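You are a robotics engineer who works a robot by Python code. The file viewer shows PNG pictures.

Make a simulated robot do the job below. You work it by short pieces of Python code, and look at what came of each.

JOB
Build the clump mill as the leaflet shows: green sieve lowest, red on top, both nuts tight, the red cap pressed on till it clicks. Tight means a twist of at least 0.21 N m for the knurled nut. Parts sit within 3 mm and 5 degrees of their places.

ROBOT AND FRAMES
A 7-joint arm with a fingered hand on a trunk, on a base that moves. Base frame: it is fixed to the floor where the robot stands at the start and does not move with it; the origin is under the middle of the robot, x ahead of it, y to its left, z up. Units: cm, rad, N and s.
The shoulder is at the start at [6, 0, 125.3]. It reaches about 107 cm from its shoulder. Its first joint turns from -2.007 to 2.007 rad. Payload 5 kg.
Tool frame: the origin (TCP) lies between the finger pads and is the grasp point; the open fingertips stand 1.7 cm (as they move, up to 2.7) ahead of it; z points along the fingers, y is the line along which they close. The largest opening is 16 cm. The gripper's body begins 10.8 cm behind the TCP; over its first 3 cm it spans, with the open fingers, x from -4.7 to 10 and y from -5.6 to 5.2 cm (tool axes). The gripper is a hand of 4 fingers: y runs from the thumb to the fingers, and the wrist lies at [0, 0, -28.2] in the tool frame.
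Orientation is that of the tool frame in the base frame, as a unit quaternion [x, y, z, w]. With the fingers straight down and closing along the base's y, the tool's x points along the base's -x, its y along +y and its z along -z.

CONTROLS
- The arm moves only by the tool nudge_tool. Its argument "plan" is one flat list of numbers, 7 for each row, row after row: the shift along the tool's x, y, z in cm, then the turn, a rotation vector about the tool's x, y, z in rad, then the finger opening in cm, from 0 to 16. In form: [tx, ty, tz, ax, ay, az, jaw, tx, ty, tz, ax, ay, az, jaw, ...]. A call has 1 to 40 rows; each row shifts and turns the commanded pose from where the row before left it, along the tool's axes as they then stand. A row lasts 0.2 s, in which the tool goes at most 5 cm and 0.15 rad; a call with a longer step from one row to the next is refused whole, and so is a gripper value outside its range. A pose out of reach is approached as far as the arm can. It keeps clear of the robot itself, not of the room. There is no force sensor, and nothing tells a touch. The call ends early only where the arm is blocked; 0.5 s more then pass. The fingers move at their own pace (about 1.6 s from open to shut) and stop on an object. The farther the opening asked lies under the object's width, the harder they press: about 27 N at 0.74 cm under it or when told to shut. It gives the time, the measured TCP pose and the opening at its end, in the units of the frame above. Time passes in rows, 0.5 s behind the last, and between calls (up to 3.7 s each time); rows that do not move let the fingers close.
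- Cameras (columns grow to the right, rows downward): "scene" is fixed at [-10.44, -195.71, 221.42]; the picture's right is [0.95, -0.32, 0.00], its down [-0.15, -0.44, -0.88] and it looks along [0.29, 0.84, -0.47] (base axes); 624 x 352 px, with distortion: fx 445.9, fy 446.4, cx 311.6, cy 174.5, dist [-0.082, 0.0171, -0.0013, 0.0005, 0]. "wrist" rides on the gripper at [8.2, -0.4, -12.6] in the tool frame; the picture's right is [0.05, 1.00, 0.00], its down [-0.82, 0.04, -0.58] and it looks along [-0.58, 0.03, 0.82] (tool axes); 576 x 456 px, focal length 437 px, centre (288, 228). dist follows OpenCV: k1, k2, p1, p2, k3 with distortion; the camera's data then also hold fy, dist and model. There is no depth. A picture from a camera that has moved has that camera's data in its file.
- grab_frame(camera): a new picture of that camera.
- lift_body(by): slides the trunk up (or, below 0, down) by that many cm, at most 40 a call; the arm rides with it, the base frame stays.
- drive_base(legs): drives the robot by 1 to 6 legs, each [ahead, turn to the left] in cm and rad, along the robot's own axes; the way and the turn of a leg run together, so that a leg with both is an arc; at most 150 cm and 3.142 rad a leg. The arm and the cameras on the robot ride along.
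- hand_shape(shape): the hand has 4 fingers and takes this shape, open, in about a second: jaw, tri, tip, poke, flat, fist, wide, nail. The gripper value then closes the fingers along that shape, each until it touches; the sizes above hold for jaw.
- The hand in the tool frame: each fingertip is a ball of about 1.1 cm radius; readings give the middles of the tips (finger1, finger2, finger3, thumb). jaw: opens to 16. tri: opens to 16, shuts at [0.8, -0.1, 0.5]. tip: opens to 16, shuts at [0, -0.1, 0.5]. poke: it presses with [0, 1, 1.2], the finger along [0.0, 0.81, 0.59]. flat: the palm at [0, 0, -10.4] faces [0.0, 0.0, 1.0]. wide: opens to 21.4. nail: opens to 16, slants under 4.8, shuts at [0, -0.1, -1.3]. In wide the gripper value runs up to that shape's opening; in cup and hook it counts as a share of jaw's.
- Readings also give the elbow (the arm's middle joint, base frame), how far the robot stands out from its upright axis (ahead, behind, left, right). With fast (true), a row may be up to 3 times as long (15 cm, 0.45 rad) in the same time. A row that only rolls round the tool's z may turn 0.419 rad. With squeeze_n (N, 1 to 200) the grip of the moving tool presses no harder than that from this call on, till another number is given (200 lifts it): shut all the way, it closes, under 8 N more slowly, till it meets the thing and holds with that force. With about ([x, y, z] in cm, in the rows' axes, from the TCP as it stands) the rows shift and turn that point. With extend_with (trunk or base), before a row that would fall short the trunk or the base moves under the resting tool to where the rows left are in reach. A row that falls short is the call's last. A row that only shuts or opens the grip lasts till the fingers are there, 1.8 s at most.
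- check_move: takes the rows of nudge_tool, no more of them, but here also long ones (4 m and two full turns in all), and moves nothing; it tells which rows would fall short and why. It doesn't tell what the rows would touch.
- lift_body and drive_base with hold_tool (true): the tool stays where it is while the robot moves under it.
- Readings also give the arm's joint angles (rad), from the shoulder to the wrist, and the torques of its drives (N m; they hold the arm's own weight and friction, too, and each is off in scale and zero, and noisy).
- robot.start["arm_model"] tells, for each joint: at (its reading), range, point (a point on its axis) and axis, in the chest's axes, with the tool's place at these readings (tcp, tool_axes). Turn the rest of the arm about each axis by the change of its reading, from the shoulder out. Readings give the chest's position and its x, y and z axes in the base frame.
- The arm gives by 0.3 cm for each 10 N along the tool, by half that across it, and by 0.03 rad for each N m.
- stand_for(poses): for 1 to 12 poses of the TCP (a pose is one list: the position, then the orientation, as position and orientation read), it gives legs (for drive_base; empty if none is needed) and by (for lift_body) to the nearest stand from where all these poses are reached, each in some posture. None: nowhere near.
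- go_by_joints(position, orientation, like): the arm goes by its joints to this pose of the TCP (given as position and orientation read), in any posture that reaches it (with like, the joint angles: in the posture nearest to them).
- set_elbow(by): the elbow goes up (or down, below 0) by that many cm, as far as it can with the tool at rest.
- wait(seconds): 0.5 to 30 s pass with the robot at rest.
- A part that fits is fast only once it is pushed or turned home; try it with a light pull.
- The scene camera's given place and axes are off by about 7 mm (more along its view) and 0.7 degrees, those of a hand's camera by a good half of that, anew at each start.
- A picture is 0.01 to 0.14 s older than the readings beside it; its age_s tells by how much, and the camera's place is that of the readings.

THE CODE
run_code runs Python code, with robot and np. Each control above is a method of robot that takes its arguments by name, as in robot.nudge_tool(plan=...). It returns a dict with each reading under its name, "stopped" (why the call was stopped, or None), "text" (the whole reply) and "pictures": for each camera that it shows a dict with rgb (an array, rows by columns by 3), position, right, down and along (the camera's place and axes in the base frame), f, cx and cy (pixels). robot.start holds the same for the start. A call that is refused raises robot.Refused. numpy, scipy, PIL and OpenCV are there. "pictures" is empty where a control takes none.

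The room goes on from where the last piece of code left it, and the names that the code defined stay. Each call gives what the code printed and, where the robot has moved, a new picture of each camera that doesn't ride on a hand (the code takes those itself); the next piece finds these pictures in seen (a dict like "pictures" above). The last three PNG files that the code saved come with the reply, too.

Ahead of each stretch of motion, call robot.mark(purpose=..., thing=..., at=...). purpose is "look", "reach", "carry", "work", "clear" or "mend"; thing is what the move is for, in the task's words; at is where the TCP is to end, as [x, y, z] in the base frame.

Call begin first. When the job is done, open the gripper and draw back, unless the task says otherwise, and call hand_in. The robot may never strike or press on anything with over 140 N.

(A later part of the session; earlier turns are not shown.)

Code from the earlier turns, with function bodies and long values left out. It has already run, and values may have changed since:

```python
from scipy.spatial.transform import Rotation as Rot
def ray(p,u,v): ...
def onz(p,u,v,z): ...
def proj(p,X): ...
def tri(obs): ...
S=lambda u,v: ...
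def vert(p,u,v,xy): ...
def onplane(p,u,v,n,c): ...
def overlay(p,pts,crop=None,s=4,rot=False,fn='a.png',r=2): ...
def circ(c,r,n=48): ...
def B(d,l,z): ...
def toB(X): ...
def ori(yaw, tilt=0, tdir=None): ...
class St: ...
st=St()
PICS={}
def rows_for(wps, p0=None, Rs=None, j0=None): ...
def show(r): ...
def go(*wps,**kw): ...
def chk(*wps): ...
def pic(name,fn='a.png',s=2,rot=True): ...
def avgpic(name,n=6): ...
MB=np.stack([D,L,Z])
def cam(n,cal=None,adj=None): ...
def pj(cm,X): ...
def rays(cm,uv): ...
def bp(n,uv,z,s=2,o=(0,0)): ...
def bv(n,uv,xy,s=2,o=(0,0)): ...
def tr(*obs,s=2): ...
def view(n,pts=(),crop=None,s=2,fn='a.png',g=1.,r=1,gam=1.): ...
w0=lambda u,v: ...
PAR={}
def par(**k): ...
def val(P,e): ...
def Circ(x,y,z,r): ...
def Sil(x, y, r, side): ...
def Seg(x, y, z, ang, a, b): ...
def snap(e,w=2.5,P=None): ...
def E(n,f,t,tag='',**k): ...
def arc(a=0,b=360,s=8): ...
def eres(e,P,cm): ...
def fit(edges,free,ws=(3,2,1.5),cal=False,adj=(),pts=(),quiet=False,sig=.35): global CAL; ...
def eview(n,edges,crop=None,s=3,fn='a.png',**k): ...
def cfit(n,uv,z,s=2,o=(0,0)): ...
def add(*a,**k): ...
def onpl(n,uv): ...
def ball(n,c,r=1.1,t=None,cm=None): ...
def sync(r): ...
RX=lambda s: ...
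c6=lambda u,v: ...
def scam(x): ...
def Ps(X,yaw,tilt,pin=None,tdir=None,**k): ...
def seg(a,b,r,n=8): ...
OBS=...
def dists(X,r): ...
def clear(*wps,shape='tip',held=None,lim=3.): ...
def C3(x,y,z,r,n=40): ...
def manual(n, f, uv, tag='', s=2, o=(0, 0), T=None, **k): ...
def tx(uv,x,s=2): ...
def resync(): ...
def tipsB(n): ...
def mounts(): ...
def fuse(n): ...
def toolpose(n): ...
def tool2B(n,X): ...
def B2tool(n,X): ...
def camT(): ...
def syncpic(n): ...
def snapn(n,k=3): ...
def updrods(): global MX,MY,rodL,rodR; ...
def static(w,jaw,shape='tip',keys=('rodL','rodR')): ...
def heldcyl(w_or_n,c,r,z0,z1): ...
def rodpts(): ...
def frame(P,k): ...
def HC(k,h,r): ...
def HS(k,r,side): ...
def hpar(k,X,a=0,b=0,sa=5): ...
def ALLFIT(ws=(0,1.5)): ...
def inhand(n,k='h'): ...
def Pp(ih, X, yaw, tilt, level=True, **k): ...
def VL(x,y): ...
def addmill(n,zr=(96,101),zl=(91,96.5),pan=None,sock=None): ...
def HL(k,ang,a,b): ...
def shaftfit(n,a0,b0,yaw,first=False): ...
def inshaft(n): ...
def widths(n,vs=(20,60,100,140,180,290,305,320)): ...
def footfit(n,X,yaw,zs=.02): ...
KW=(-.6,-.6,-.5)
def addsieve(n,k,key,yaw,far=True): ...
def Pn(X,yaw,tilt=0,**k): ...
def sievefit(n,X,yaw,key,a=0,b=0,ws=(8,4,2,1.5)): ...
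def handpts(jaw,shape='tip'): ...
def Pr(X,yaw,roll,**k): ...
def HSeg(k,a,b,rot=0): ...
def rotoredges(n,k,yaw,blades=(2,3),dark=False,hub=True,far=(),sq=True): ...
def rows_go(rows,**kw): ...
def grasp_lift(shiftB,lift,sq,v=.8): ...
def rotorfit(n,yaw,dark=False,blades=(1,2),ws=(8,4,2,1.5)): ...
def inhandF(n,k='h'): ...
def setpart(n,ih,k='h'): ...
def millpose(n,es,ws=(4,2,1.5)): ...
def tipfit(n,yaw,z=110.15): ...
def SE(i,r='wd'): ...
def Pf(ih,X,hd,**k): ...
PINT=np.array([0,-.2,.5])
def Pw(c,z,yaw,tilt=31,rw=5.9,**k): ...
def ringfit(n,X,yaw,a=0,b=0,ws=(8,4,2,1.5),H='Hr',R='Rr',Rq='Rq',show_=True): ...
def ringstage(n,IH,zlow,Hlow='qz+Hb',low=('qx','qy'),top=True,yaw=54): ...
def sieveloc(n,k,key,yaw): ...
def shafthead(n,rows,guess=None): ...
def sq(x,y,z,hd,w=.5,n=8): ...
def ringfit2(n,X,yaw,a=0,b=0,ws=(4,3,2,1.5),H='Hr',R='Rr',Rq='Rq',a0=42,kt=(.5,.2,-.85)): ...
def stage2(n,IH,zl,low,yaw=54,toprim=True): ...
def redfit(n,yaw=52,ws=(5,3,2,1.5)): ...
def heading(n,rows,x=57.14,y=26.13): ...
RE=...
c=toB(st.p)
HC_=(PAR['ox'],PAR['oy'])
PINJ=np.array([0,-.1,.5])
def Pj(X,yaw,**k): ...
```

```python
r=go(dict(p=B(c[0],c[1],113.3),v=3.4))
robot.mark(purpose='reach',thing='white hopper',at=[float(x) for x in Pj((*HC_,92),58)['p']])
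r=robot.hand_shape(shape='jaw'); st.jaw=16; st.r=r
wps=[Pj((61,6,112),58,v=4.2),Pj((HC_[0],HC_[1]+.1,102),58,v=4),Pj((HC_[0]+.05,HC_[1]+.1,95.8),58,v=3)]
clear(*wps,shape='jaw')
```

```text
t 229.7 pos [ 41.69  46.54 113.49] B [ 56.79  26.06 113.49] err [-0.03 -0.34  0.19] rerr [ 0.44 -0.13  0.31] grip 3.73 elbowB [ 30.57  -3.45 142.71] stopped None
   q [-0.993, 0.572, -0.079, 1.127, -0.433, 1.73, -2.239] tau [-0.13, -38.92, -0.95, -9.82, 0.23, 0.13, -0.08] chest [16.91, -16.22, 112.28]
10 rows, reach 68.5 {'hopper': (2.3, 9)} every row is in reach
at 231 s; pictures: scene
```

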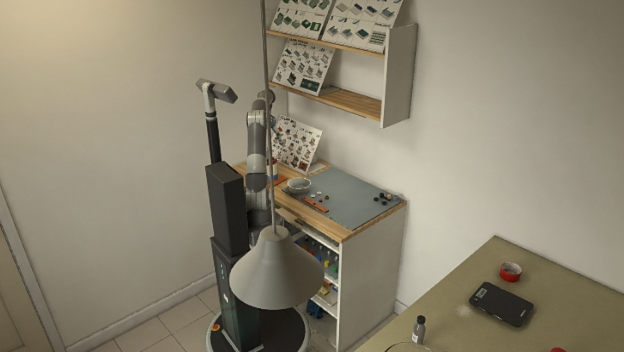

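```python
r=go(*wps)
snapn('w95'); n='w95'
par(ox=(PAR['ox'],1),oy=(PAR['oy'],1))
es=[E(n,Circ('ox','oy','zm+Ho','Ro2'),arc(58-60,58+60,5),'far',key=KW),E(n,Circ('ox','oy','zm+Ho','Ro2'),arc(58+110,58+250,5),'near',key=KW),E(n,Circ('ox','oy','zm','Roi'),arc(58-60,58+60,6),'in')]
fit(es,'ox oy',ws=(5,3,1.5)); eview(n,es,s=2)
print(B2tool(n,[PAR['ox'],PAR['oy'],93.1]),r['fingertips'])
```

```text
t 233.1 pos [55.7  26.4  96.39] B [61.61  2.   96.39] err [-0.09 -0.19  0.09] rerr [-0.07  0.09  0.15] grip 15.98 elbowB [ 31.41 -11.62 145.97] stopped None
   q [-0.726, 0.426, -0.166, 1.822, -0.195, 1.054, -2.461] tau [0.27, -31.93, -0.85, -7.7, 0.2, -0.06, -0.02] chest [16.9, -16.23, 112.45]
[array([ 55.09,  18.22, 109.  ]), array([ 55.09,  18.22, 109.  ])] 0.8057916057504874
ox=61.759(0.00) oy=2.031(0.00)
w95/far:13/25,1.49 w95/near:21/29,0.58 w95/in:19/21,0.42
[-0.11 -0.09  3.3 ] [[3.0, 9.07, 0.65], [-0.04, 9.1, 0.63], [-2.98, 9.14, 0.67], [0.04, -9.33, 0.32]]
at 233 s; pictures: scene, a.png
```

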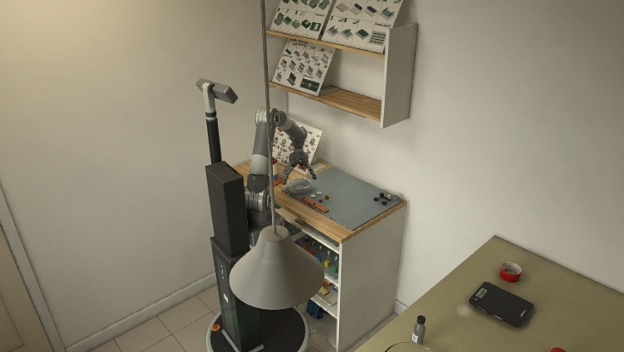

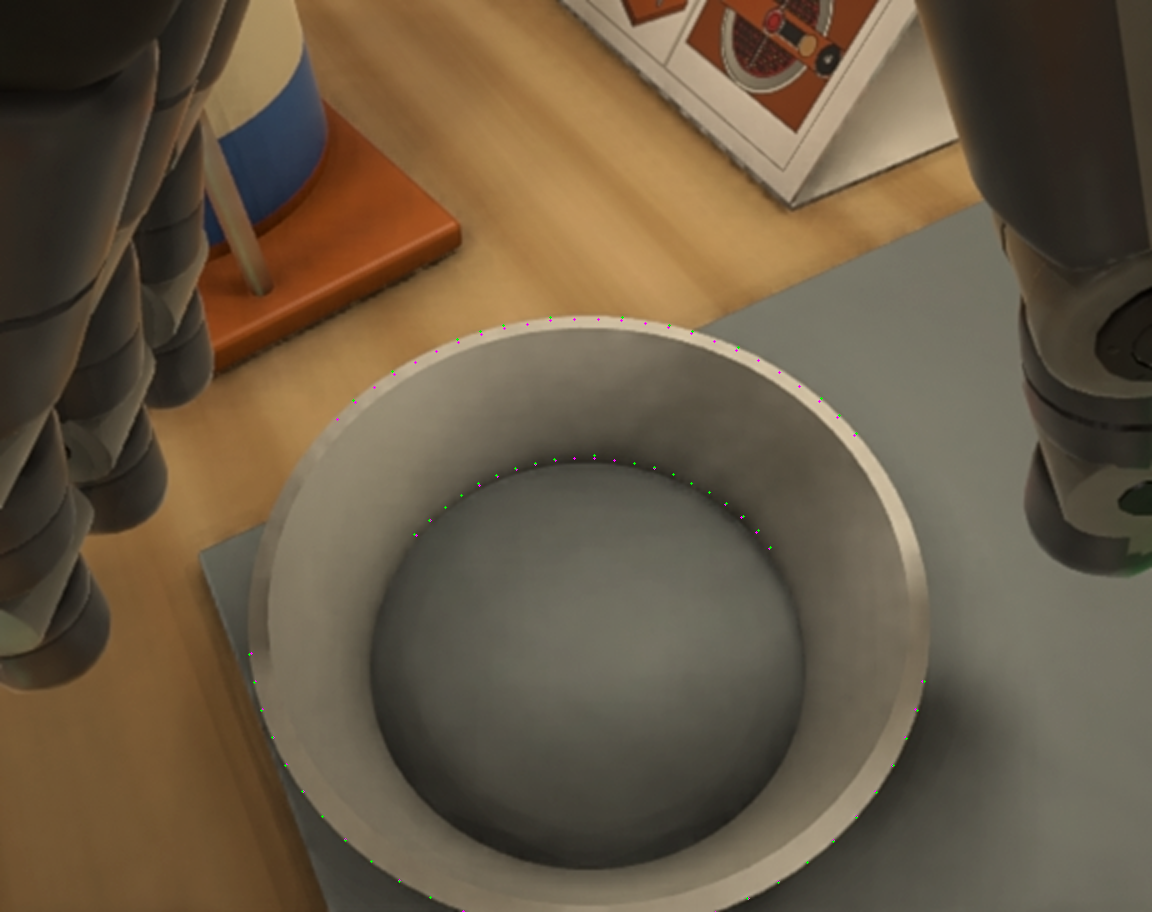

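```python
r=go(dict(p=st.p+B(.06,.1,-3.95),v=1.6))
snapn('w96'); n='w96'
def hopedges(n,f,yaw,zt='zm+Ho',zb='zm'):
    return [E(n,f(zt,'Ro2'),arc(yaw-50,yaw+50,5),'far'),E(n,f(zt,'Ro2'),arc(yaw+118,yaw+242,5),'near'),E(n,f(zt,'Ro2-to'),arc(yaw-50,yaw+50,5),'farin'),E(n,f(zb,'Roi'),arc(yaw+70,yaw+290,6),'in')]
es=hopedges(n,lambda z,r:Circ('ox','oy',z,r),58)+hopedges('w95',lambda z,r:Circ('ox','oy',z,r),58)
par(Ro2=(7.0,.1),Ho=(4.05,.1),to=(.44,.05),Roi=(5.45,.1))
fit(es,'ox oy Ro2 Ho to Roi',ws=(4,3,1.5),adj=[n]); eview(n,es,s=2)
print(B2tool(n,[PAR['ox'],PAR['oy'],PAR['zm']]),r['fingertips'])
```

```text
t 234.2 pos [55.8  26.51 92.48] B [61.74  2.06 92.48] err [-0.01 -0.19  0.13] rerr [-0.07  0.09  0.06] grip 15.98 elbowB [ 33.16 -10.55 144.9 ] stopped None
   q [-0.712, 0.487, -0.148, 1.843, -0.159, 0.956, -2.435] tau [0.15, -33.22, -1.3, -7.49, 0.26, -0.13, -0.07] chest [16.9, -16.22, 112.45]
[array([ 55.  ,  18.45, 105.16]), array([ 55.  ,  18.45, 105.16])] 8.492662138564002
ox=61.791(0.00) oy=2.083(0.01) Ro2=7.072(0.01) Ho=4.034(0.01) to=0.428(0.00) Roi=5.406(0.00)
w96/far:21/21,0.04 w96/near:22/25,0.11 w96/farin:21/21,0.06 w96/in:35/37,0.47 w95/far:21/21,0.07 w95/near:17/25,0.07 w95/farin:21/21,0.13 w95/in:37/37,0.36
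[ 0.02 -0.07  3.45] [[3.0, 9.07, 0.65], [-0.04, 9.1, 0.63], [-2.98, 9.14, 0.67], [0.04, -9.33, 0.32]]
at 234 s; pictures: scene, a.png
```

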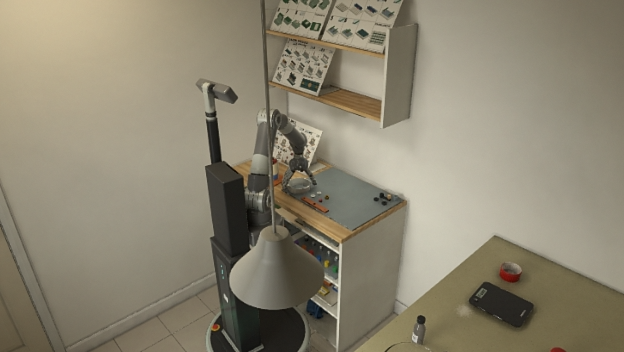

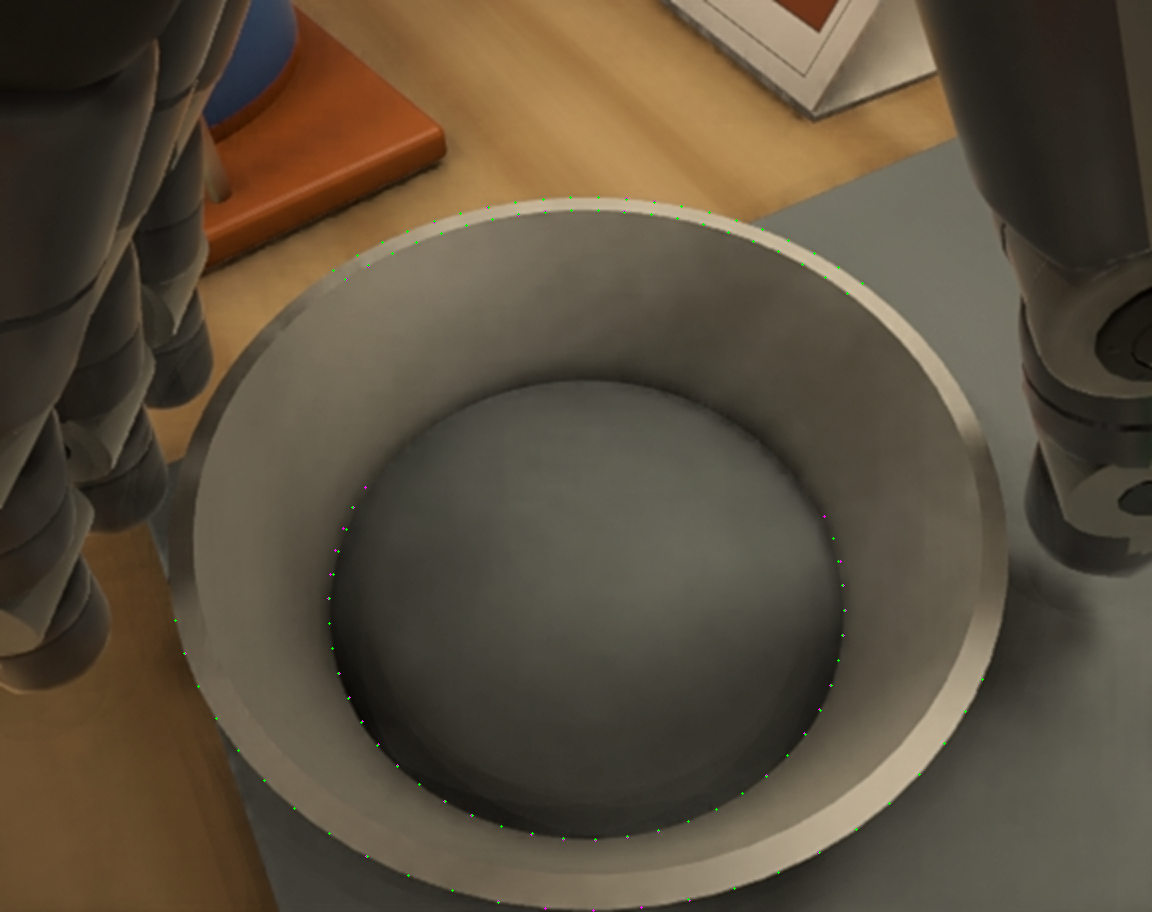

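```python
r=grasp_lift((0,0,0),3.0,12,v=1.0)
snapn('w97'); n='w97'
def hopfit(n,X,yaw,a=0,b=0,ws=(6,4,2,1.5)):
    fr=hpar('h',X,a,b)
    es=[E(n,HC('h','Ho','Ro2'),arc(yaw-50,yaw+50,5),'far'),E(n,HC('h','Ho','Ro2'),arc(yaw+118,yaw+242,5),'near'),E(n,HC('h','Ho','Ro2-to'),arc(yaw-50,yaw+50,5),'farin'),E(n,HC('h',0,'Roi'),arc(yaw-80,yaw+274,6),'in')]
    fit(es,fr,ws=ws); return es
es=hopfit(n,tool2B(n,[0,-.07,3.45]),58,ws=(4,2,1.5)); eview(n,es,s=2); IH=inhand(n); print(IH)
```

```text
t 236.5 pos [55.81 26.61 95.43] B [61.79  2.15 95.43] err [ 0.   -0.09  0.08] rerr [ 0.07 -0.09  0.31] grip 12.74 elbowB [ 31.81 -11.32 145.87] stopped None
   q [-0.737, 0.442, -0.178, 1.824, -0.178, 1.033, -2.463] tau [0.24, -31.67, -1.31, -8.19, -0.02, 0.04, -0.01] chest [16.91, -16.19, 112.42]
[[3.11, 7.06, 0.76], [0.03, 7.68, 0.68], [-2.99, 6.47, 0.77], [-0.06, -8.3, 0.37]]
[array([ 55.19,  18.33, 108.08]), array([ 55.18,  18.33, 108.07])] 3.2157295727745288
hx=61.865(0.01) hy=2.100(0.01) hz=91.950(0.02) ha=0.637(0.18) hb=-0.146(0.18)
w97/far:5/21,0.77 w97/near:5/25,0.35 w97/farin:2/21,0.45 w97/in:7/60,0.27
(array([-0.03, -0.05,  3.52]), array([ 0.01, -0.  , -1.  ]))
at 238 s; pictures: scene, a.png
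```

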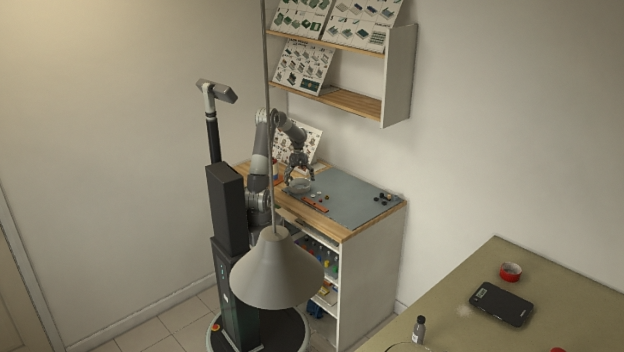

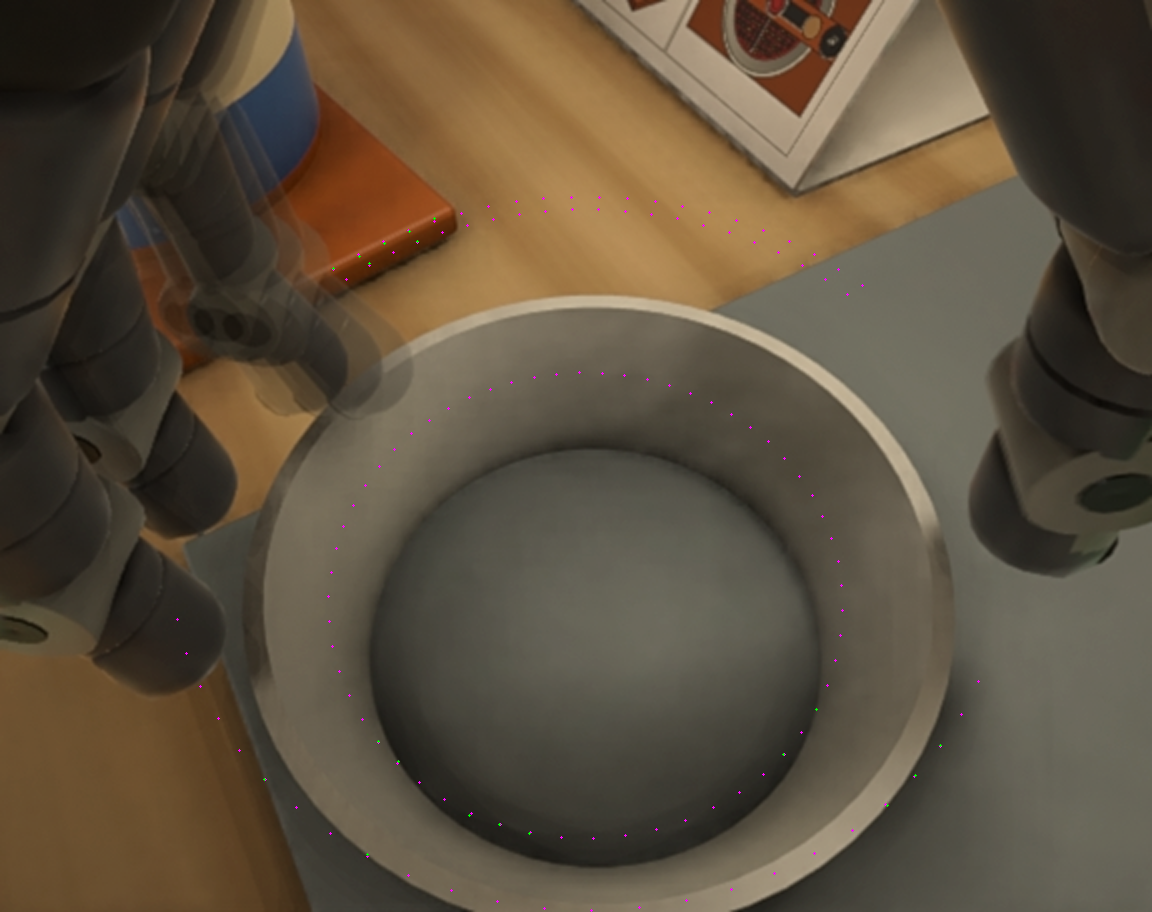

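```python
g=robot.grab_frame(camera='wrist'); print(g['text'][:900])
snapn('w98'); n='w98'
es=hopfit(n,(PAR['ox']+.1,PAR['oy']-.1,PAR['zm']),58,ws=(7,4,2,1.5)); eview(n,es,s=2)
print(inhand(n))
```

```text
taken
[array([ 55.18,  18.32, 108.08]), array([ 55.18,  18.32, 108.07])] 7.792386239035087
hx=62.082(0.00) hy=2.014(0.01) hz=88.968(0.01) ha=-0.029(0.09) hb=-0.016(0.08)
w98/far:16/21,0.09 w98/near:18/25,0.13 w98/farin:17/21,0.18 w98/in:57/60,0.29
(array([-0.08, -0.28,  6.5 ]), array([-0., -0., -1.]))
at 242 s; pictures: a.png
```

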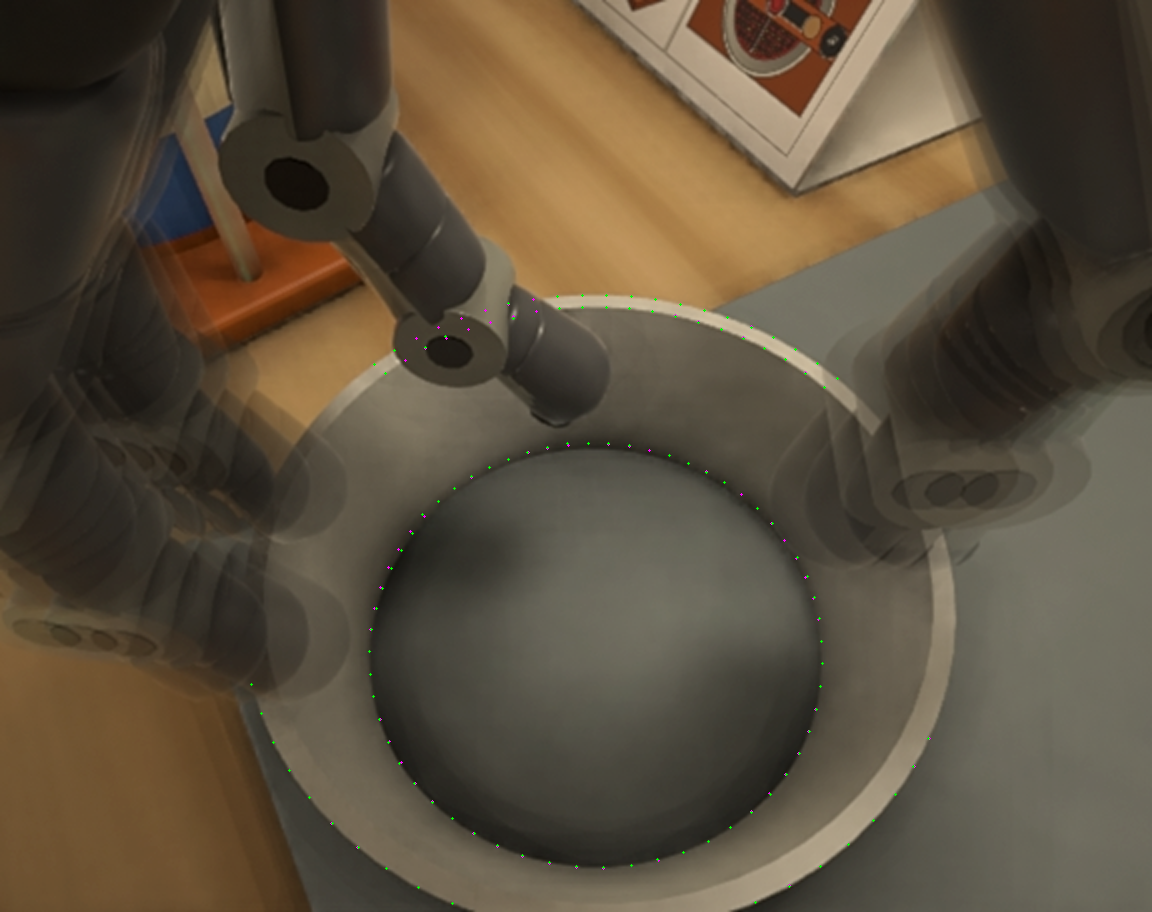

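```python
print('thumb w96',np.round(tx([(918,0),(955,120),(990,205),(1018,290),(1022,330),(1024,390),(1037,445),(1026,500),(1040,550),(1110,575)],0),2)[:,1:].tolist())
print('thumb w97',np.round(tx([(940,0),(990,120),(1058,218),(1050,270),(1020,340),(987,385),(998,430),(970,500),(985,550),(1055,575)],0),2)[:,1:].tolist())
print('f2 w96',np.round(tx([(137,290),(150,370),(152,425),(166,475),(150,520),(115,531)],0),2)[:,1:].tolist())
print('f2 w97',np.round(tx([(155,290),(180,355),(178,395),(235,480),(222,520),(185,535)],0),2)[:,1:].tolist())
view('w96',crop=(0,100,200,400),s=3,gam=.55,fn='a.png'); view('w97',crop=(400,60,576,330),s=3,gam=.55,fn='b.png')
```

```text
thumb w96 [[-3.35, -8.59], [-4.16, -7.27], [-4.97, -6.13], [-5.85, -4.76], [-6.2, -4.0], [-6.75, -2.71], [-7.52, -1.32], [-8.02, 0.34], [-9.01, 2.11], [-10.8, 3.03]]
thumb w97 [[-3.56, -8.59], [-4.54, -7.28], [-5.85, -5.96], [-6.11, -5.12], [-6.26, -3.8], [-6.16, -2.8], [-6.75, -1.69], [-7.04, 0.4], [-7.97, 2.19], [-9.73, 3.11]]
f2 w96 [[6.32, -4.35], [6.85, -2.6], [7.42, -1.13], [7.79, 0.43], [8.8, 2.12], [9.75, 2.62]]
f2 w97 [[6.05, -4.36], [6.22, -2.98], [6.64, -1.98], [6.52, 0.52], [7.28, 2.02], [8.29, 2.69]]
at 242 s; pictures: a.png, b.png
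```

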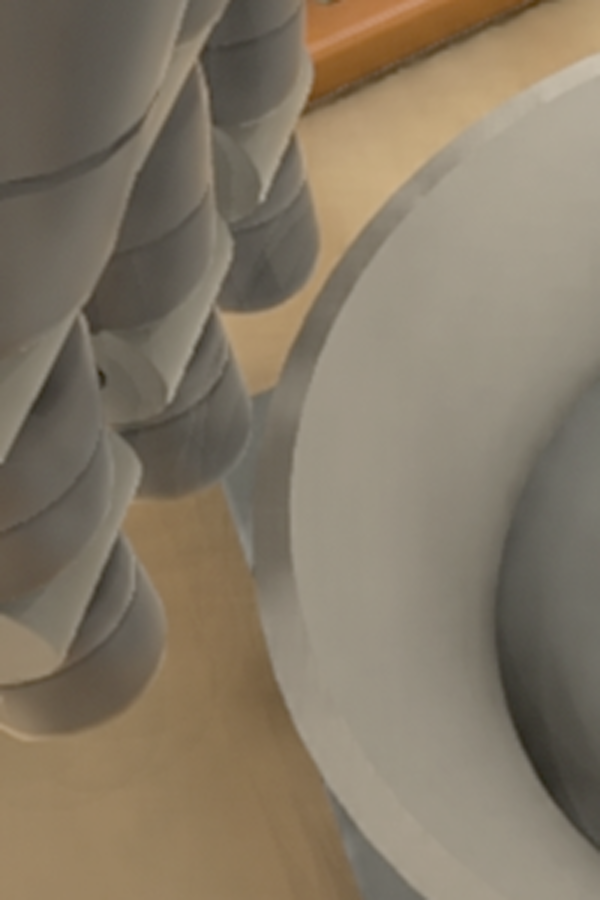

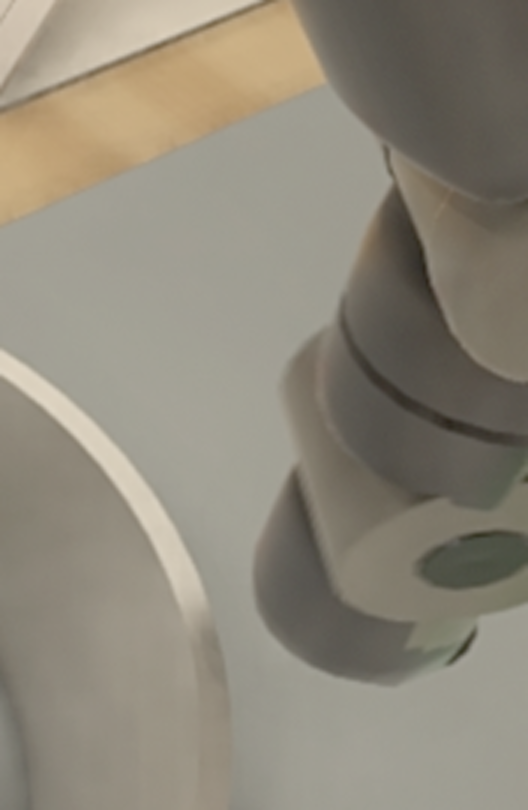

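```python
HC_=(62.06,2.02); OBS['hopper']=('v',*HC_,93.07,7.07)
def Ph(c,z,yaw,roll,rw=6.44,tilt=0,**k):
    a=np.radians(yaw+90); y=np.radians(23.5+yaw)
    R=Rot.from_rotvec(-np.radians(roll)*np.array([np.cos(y),np.sin(y),0]))*ori(23.5+yaw,tilt)
    return dict(p=B(c[0]+rw*np.cos(a),c[1]+rw*np.sin(a),z)-R.apply(PINT),R=R,**k)
for tilt in(0,8,14):
    w=Ph(HC_,91.65,56,17,tilt=tilt); print(tilt,np.round(MB@w['R'].apply([0,1,0]),2),static(w,4.4,'jaw',keys=('rodR','mat','pan')))
    w=Ph((57.15,26.13),102.8,56,17,tilt=tilt); print('  ',static(w,.4,'jaw',keys=('rodR','rodL','shaft','pan')),static(w,2.3,'jaw',keys=('rodR','rodL','shaft','pan')))
```

```text
0 [-0.79  0.53 -0.29] {'rodR': 5.61, 'mat': 0.91, 'pan': 6.24}
   {'rodR': 9.07, 'rodL': 2.27, 'shaft': 0.67, 'pan': 1.09} {'rodR': 9.0, 'rodL': 2.8, 'shaft': 0.56, 'pan': 1.61}
8 [-0.79  0.53 -0.29] {'rodR': 6.67, 'mat': 0.51, 'pan': 7.76}
   {'rodR': 8.63, 'rodL': 2.35, 'shaft': 0.75, 'pan': 1.09} {'rodR': 8.55, 'rodL': 2.89, 'shaft': 0.65, 'pan': 1.61}
14 [-0.79  0.53 -0.29] {'rodR': 6.75, 'mat': 0.22, 'pan': 8.11}
   {'rodR': 8.29, 'rodL': 2.43, 'shaft': 0.92, 'pan': 0.89} {'rodR': 8.21, 'rodL': 2.98, 'shaft': 0.83, 'pan': 1.58}
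at 242 s; pictures: none, as the robot has not moved
```

```python
robot.mark(purpose='mend',thing='white hopper',at=[float(x) for x in Ph(HC_,91.8,56,17)['p']])
wps=[dict(p=st.p+B(-.8,.5,1.0),jaw=3.4,n=1),Ph(HC_,96.6,56,17,rw=6.6,v=2,w=.08),Ph(HC_,95.0,56,17,rw=6.55,v=1.5)]
clear(*wps,shape='jaw')
r=go(*wps)
snapn('w99'); n='w99'
def hopedges2(n,f,yaw,zt,zb,rng=((-20,75),(125,215))):
    return [E(n,f(zt,'Ro2'),arc(yaw+a,yaw+b,5),'o%d'%i) for i,(a,b) in enumerate(rng)]+[E(n,f(zt,'Ro2-to'),arc(yaw+a,yaw+b,5),'i%d'%i) for i,(a,b) in enumerate(rng)]+[E(n,f(zb,'Roi'),arc(yaw+100,yaw+300,6),'in')]
par(ox=(HC_[0],1),oy=(HC_[1],1))
es=hopedges2(n,lambda z,r:Circ('ox','oy',z,r),56,'zm+Ho','zm')
eview(n,es,s=2); print(r['fingertips'])
```

```text
6 rows, reach 53.9 {'hopper': (1.4, 5)} every row is in reach

t 244.4 pos [49.37 27.63 95.61] B [56.29  5.65 95.61] err [ 0.03 -0.22  0.19] rerr [ 0.4  -0.02  0.14] grip 3.22 elbowB [ 24.94  -8.76 147.42] stopped None
   q [-1.1, 0.349, -0.269, 2.016, -0.517, 0.852, -1.822] tau [0.53, -28.35, -1.81, -7.67, -0.29, -0.14, -0.07] chest [16.89, -16.22, 112.42]
[array([ 44.66,  20.03, 107.66]), array([ 44.66,  20.03, 107.66])] 5.194289615821963
[[2.96, 2.71, 0.58], [0.01, 2.75, 0.69], [-2.95, 2.73, 0.63], [-0.03, -2.93, 0.4]]
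at 244 s; pictures: scene, a.png
```

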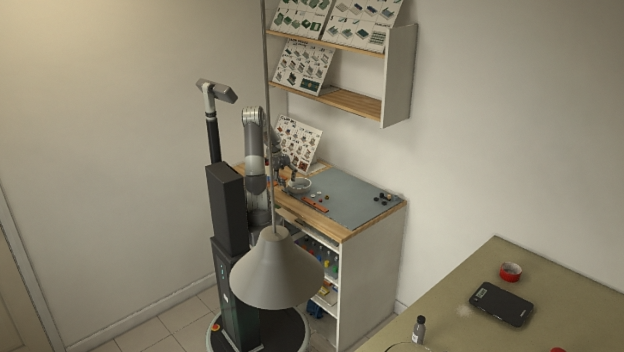

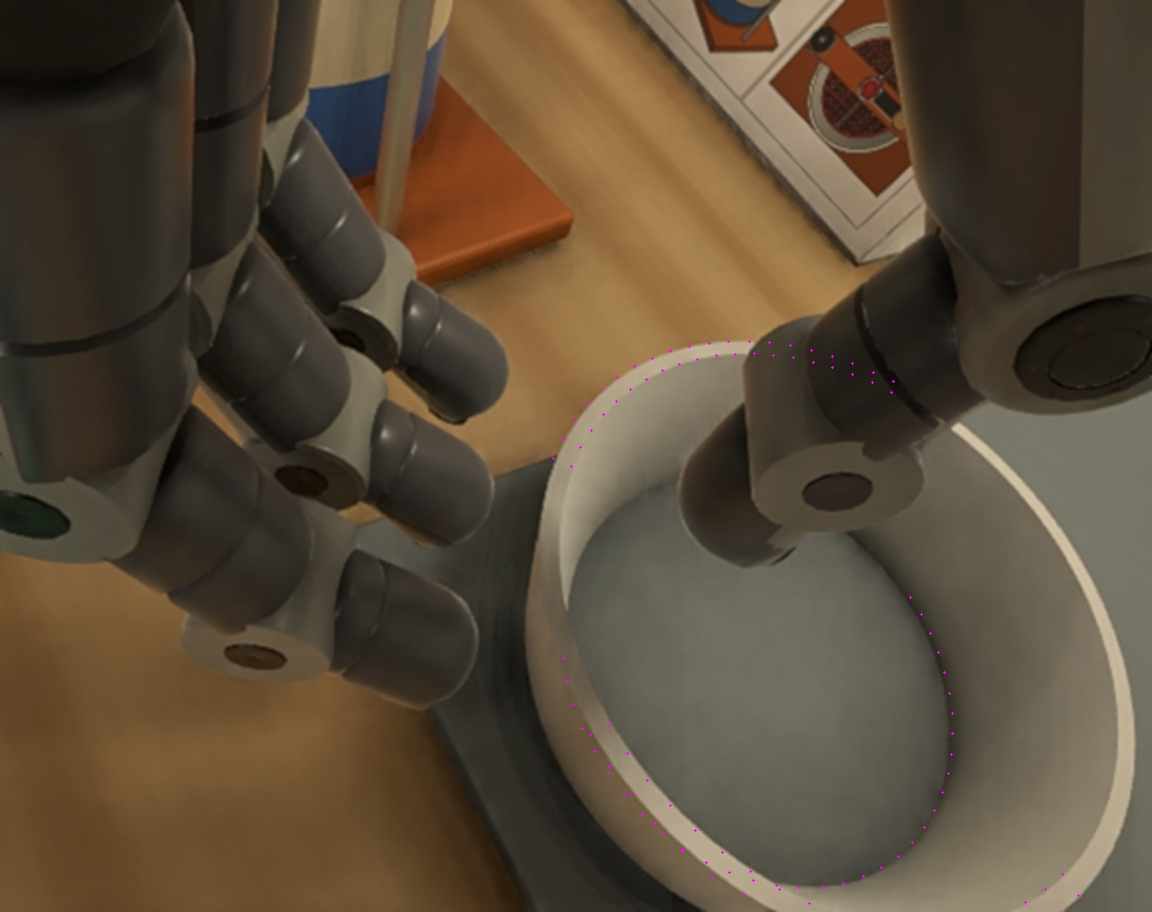

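```python
n='w99'; yaw=56
par(Rob=(6.4,.3),hob=(.4,.02))
f=lambda z,r:Circ('ox','oy',z,r)
es=[E(n,f('zm+Ho','Ro2'),arc(yaw+30,yaw+85,5),'o0'),E(n,f('zm+Ho','Ro2-to'),arc(yaw+30,yaw+85,5),'i0'),E(n,f('zm+Ho','Ro2'),arc(yaw+225,yaw+320,5),'o2'),E(n,f('zm+Ho','Ro2-to'),arc(yaw+225,yaw+320,5),'i2'),E(n,f('zm','Roi'),arc(yaw+200,yaw+320,6),'in'),E(n,f('zm','Roi'),arc(yaw+30,yaw+90,6),'in2')]
fit(es,'ox oy',ws=(4,2,1.5),adj=[n])
es+=[E(n,f('zm+Ho','Ro2-to'),arc(yaw+122,yaw+160,4),'i1'),E(n,f('zm+Ho','Ro2'),arc(yaw+128,yaw+160,4),'o1')]
fit(es,'ox oy',ws=(4,2,1.5),adj=[n])
es+=[E(n,f('zm+hob','Rob'),arc(yaw+100,yaw+165,4),'ob')]
fit(es,'ox oy Rob',ws=(6,3,1.5),adj=[n]); eview(n,es,crop=(230,150,576,456),s=3,gam=.8)
X=tool2B(n,PINT); d=X[:2]-[PAR['ox'],PAR['oy']]; print(X,np.linalg.norm(d),np.degrees(np.arctan2(d[1],d[0])))
```

```text
ox=62.098(0.05) oy=1.975(0.06)
w99/o0:12/12,0.19 w99/i0:10/12,0.13 w99/o2:20/20,0.12 w99/i2:20/20,0.06 w99/in:17/21,0.49 w99/in2:10/11,0.45
ox=62.157(0.05) oy=2.024(0.06)
w99/o0:12/12,0.20 w99/i0:10/12,0.10 w99/o2:20/20,0.13 w99/i2:20/20,0.04 w99/in:17/21,0.54 w99/in2:10/11,0.48 w99/i1:10/10,0.03 w99/o1:8/9,0.15
ox=62.157(0.05) oy=2.023(0.06) Rob=6.492(0.01)
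w99/o0:12/12,0.20 w99/i0:10/12,0.10 w99/o2:20/20,0.13 w99/i2:20/20,0.04 w99/in:17/21,0.54 w99/in2:10/11,0.49 w99/i1:10/10,0.03 w99/o1:8/9,0.15 w99/ob:15/17,0.07
[56.56  5.48 95.11] 6.577008830531022 148.28209987306812
at 244 s; pictures: a.png
```

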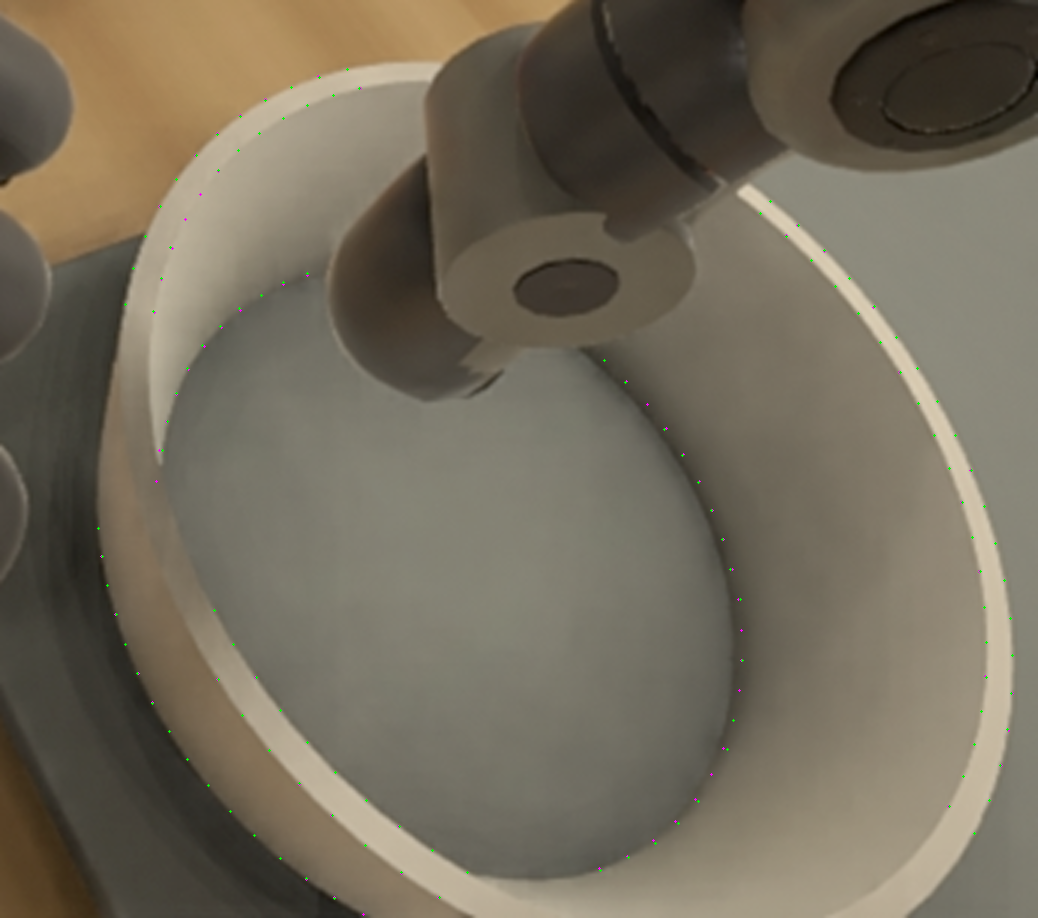

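```python
r=go(Ph((62.157+.07,2.023+.2),91.55,56,13.5,rw=6.58,v=1.2))
snapn('w100'); n='w100'
def hopE(n,f,yaw,zt,zb,zo):
    return [E(n,f(zt,'Ro2'),arc(yaw+35,yaw+62,4),'o0'),E(n,f(zt,'Ro2-to'),arc(yaw+35,yaw+62,4),'i0'),E(n,f(zt,'Ro2'),arc(yaw+180,yaw+290,5),'o2'),E(n,f(zt,'Ro2-to'),arc(yaw+200,yaw+290,5),'i2'),E(n,f(zb,'Roi'),arc(yaw+190,yaw+300,6),'in'),E(n,f(zt,'Ro2-to'),arc(yaw+125,yaw+165,4),'i1'),E(n,f(zt,'Ro2'),arc(yaw+128,yaw+165,4),'o1')]
es=hopE(n,f,56,'zm+Ho','zm','zm+hob')
fit(es,'ox oy',ws=(3,2,1.5)); eview(n,es,s=2,gam=.8)
X=tool2B(n,PINT); d=X[:2]-[PAR['ox'],PAR['oy']]; print(X,np.linalg.norm(d),np.degrees(np.arctan2(d[1],d[0])))
```

```text
t 245.4 pos [49.42 28.14 92.16] B [56.54  6.1  92.16] err [0.02 0.03 0.17] rerr [ 0.07 -0.21  0.05] grip 3.22 elbowB [ 27.52  -7.61 146.35] stopped None
   q [-1.03, 0.415, -0.225, 2.007, -0.428, 0.784, -1.868] tau [0.22, -29.74, -1.81, -7.2, -0.24, -0.06, -0.02] chest [16.9, -16.18, 112.42]
[array([ 45.45,  20.18, 104.42]), array([ 45.45,  20.18, 104.42])] 3.3658689185347628
ox=62.169(0.00) oy=2.024(0.00)
w100/o0:7/7,0.18 w100/i0:7/7,0.10 w100/o2:0/23,0.00 w100/i2:0/19,0.00 w100/in:11/19,1.03 w100/i1:11/11,0.12 w100/o1:9/10,0.20
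[56.73  5.77 91.69] 6.605764146383198 145.4846066444449
at 245 s; pictures: scene, a.png
```

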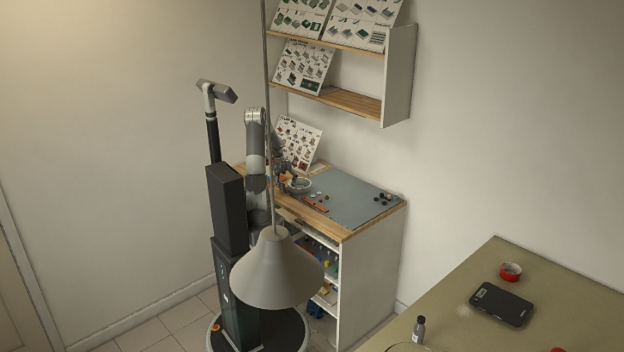

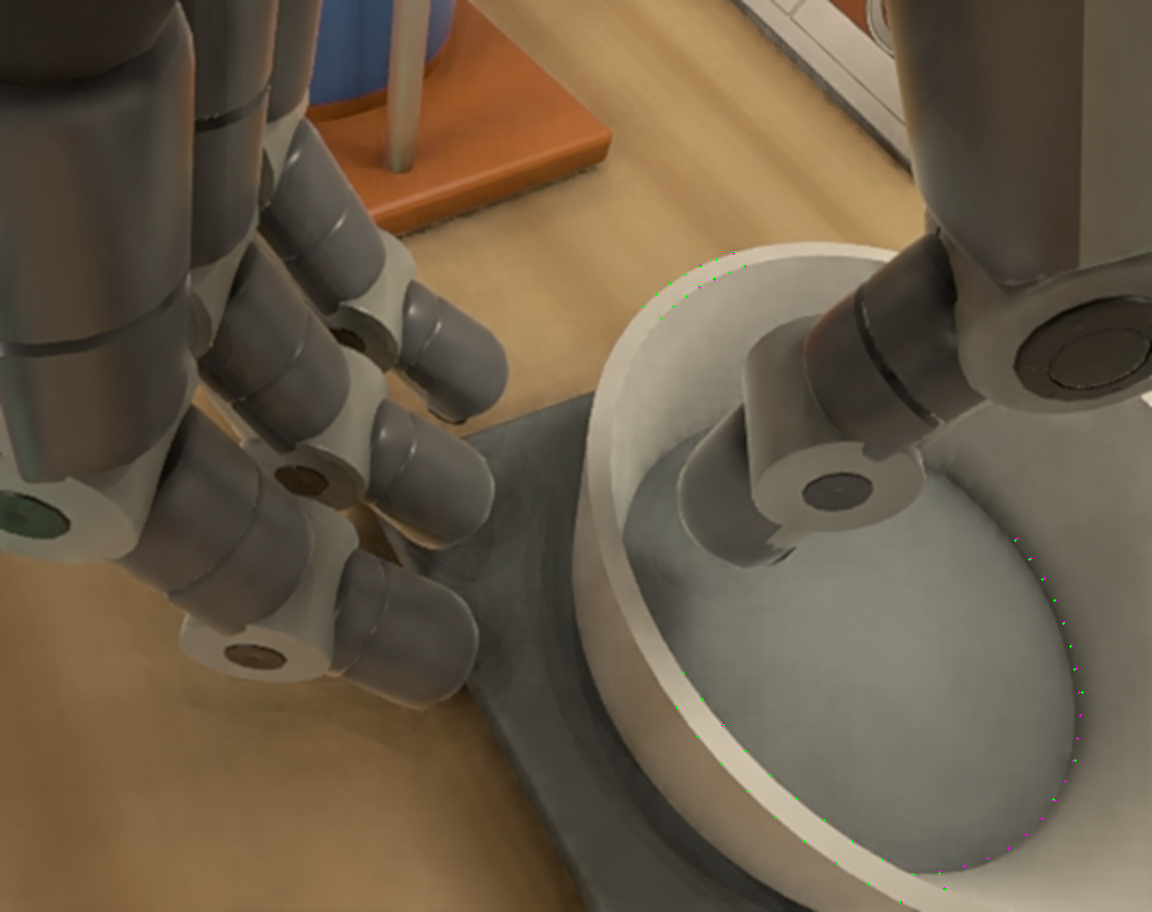

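```python
robot.mark(purpose='reach',thing='white hopper',at=[float(x) for x in st.p])
r=rows_go([[0,0,0,0,0,0,0]],squeeze_n=26); print(r['fingertips'])
snapn('w101'); n='w101'
def hopfit2(n,X,yaw,a=0,b=0,ws=(5,3,2,1.5)):
    fr=hpar('h',X,a,b); f=lambda z,r:HC('h',z,r)
    es=[E(n,f('Ho','Ro2'),arc(yaw+15,yaw+62,4),'o0'),E(n,f('Ho','Ro2-to'),arc(yaw+15,yaw+62,4),'i0'),E(n,f(0,'Roi'),arc(yaw+190,yaw+300,6),'in',wt=.5),E(n,f('Ho','Ro2-to'),arc(yaw+125,yaw+165,4),'i1'),E(n,f('Ho','Ro2'),arc(yaw+128,yaw+165,4),'o1'),E(n,f('hob','Rob'),arc(yaw+120,yaw+170,4),'ob')]
    fit(es,fr,ws=ws); return es
es=hopfit2(n,(PAR['ox'],PAR['oy'],PAR['zm']),56); eview(n,es,s=2,gam=.8); print(inhand(n))
```

```text
t 247.1 pos [49.43 28.12 92.18] B [56.54  6.08 92.18] err [0.03 0.01 0.19] rerr [ 0.16 -0.14  0.06] grip 0.13 elbowB [ 27.52  -7.61 146.35] stopped None
   q [-1.03, 0.414, -0.225, 2.009, -0.428, 0.784, -1.869] tau [0.48, -29.71, -1.66, -7.21, -0.24, -0.3, -0.07] chest [16.91, -16.2, 112.42]
[[2.9, 0.61, 0.54], [0.12, 1.04, 0.58], [-2.99, 0.46, 0.55], [-0.03, -1.39, 0.27]]
[array([ 45.47,  20.14, 104.44]), array([ 45.47,  20.14, 104.44])] 2.35223130888564
hx=62.013(0.01) hy=2.041(0.01) hz=89.163(0.01) ha=-1.121(0.11) hb=0.674(0.16)
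w101/o0:12/12,0.05 w101/i0:12/12,0.15 w101/in:16/19,0.50 w101/i1:1/11,0.92 w101/o1:0/10,0.00 w101/ob:6/13,0.22
(array([ 0.13, -5.87,  4.51]), array([-0.03, -0.24, -0.97]))
at 247 s; pictures: scene, a.png
```

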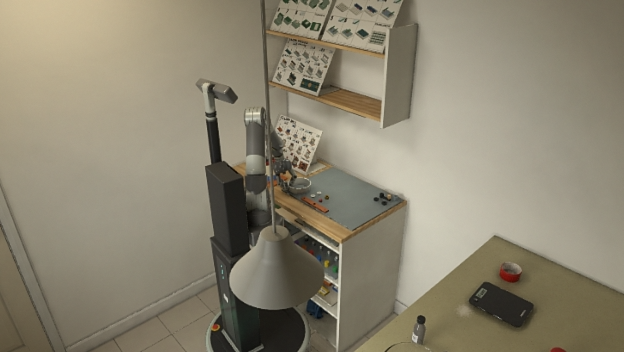

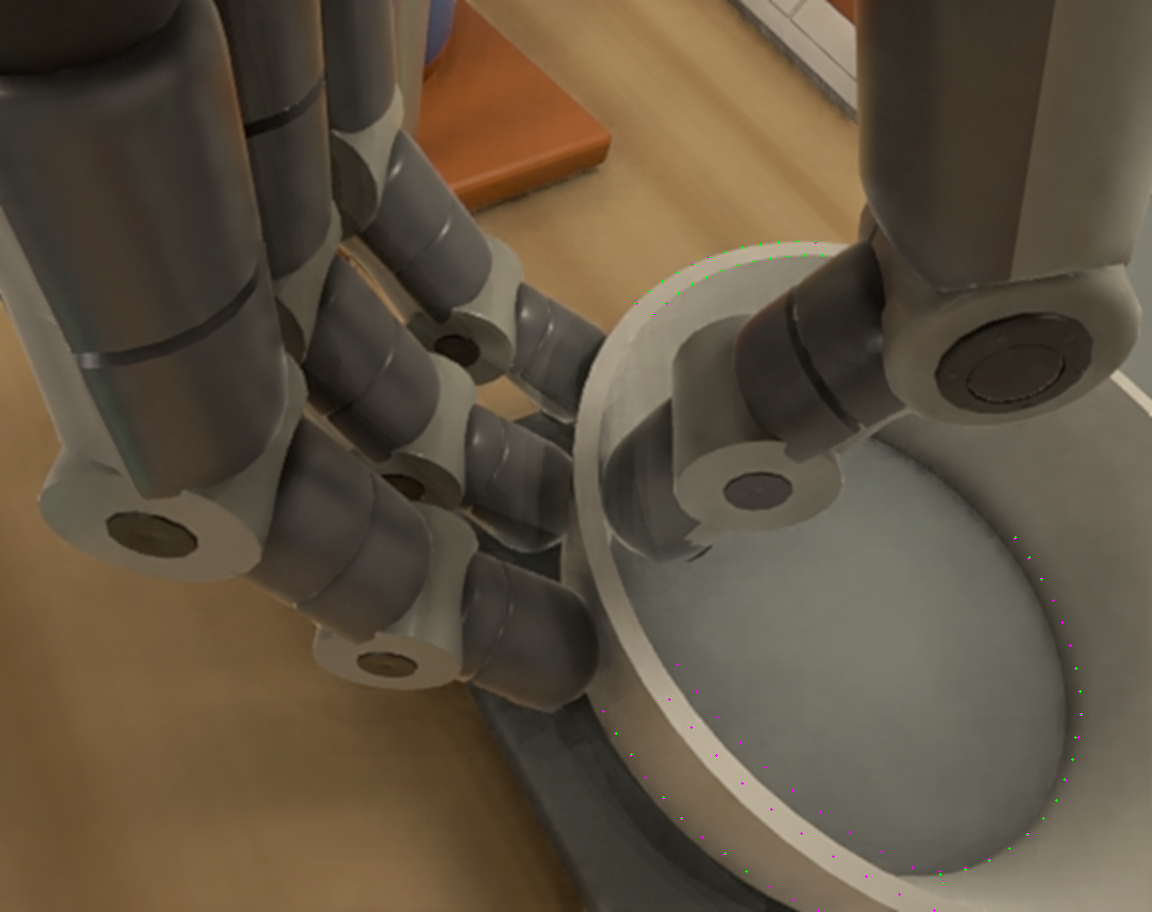

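```python
es=hopfit2('w101',(61.92,2.19,89.04),56,ws=(4,3,2,1.5)); I0=inhand('w101'); print(I0)
robot.mark(purpose='carry',thing='white hopper',at=[float(x) for x in Ph((57.15,26.13),102.8,56,13.5)['p']])
r=go(dict(p=st.p+B(0,0,2.7),v=.9)); print(r['fingertips'])
snapn('w102'); n='w102'
t,Rt=toolpose(n); z=Rt@I0[1]
es=hopfit2(n,t+Rt@I0[0],56,*np.degrees([-z[1],z[0]])); eview(n,es,s=2,gam=.8); IH=inhand(n); print(IH)
```

```text
hx=61.910(0.01) hy=2.123(0.01) hz=89.005(0.01) ha=0.660(0.08) hb=0.633(0.06)
w101/o0:12/12,0.23 w101/i0:12/12,0.09 w101/in:13/19,0.93 w101/i1:11/11,0.13 w101/o1:8/10,0.13 w101/ob:11/13,0.14
(array([ 0.12, -5.7 ,  4.63]), array([ 0.  , -0.25, -0.97]))
t 248.2 pos [49.47 28.05 94.93] B [56.55  6.   94.93] err [ 0.07 -0.06  0.24] rerr [ 0.26 -0.06 -0.01] grip 0.11 elbowB [ 25.92  -8.68 146.98] stopped None
   q [-1.058, 0.368, -0.257, 1.993, -0.424, 0.853, -1.92] tau [-0.23, -28.67, -1.78, -7.88, -0.49, -0.16, 0.0] chest [16.92, -16.21, 112.47]
[[2.94, 0.6, 0.47], [0.12, 1.04, 0.58], [-2.99, 0.46, 0.55], [0.03, -1.35, 0.25]]
[array([ 45.53,  20.19, 107.12]), array([ 45.53,  20.19, 107.12])] 0.7987900523879142
hx=61.813(0.01) hy=2.109(0.01) hz=91.754(0.01) ha=1.038(0.08) hb=0.422(0.06)
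w102/o0:12/12,0.13 w102/i0:12/12,0.14 w102/in:12/19,0.86 w102/i1:10/11,0.15 w102/o1:8/10,0.16 w102/ob:10/13,0.15
(array([ 0.21, -5.63,  4.56]), array([ 0.01, -0.25, -0.97]))
at 248 s; pictures: scene, a.png
```

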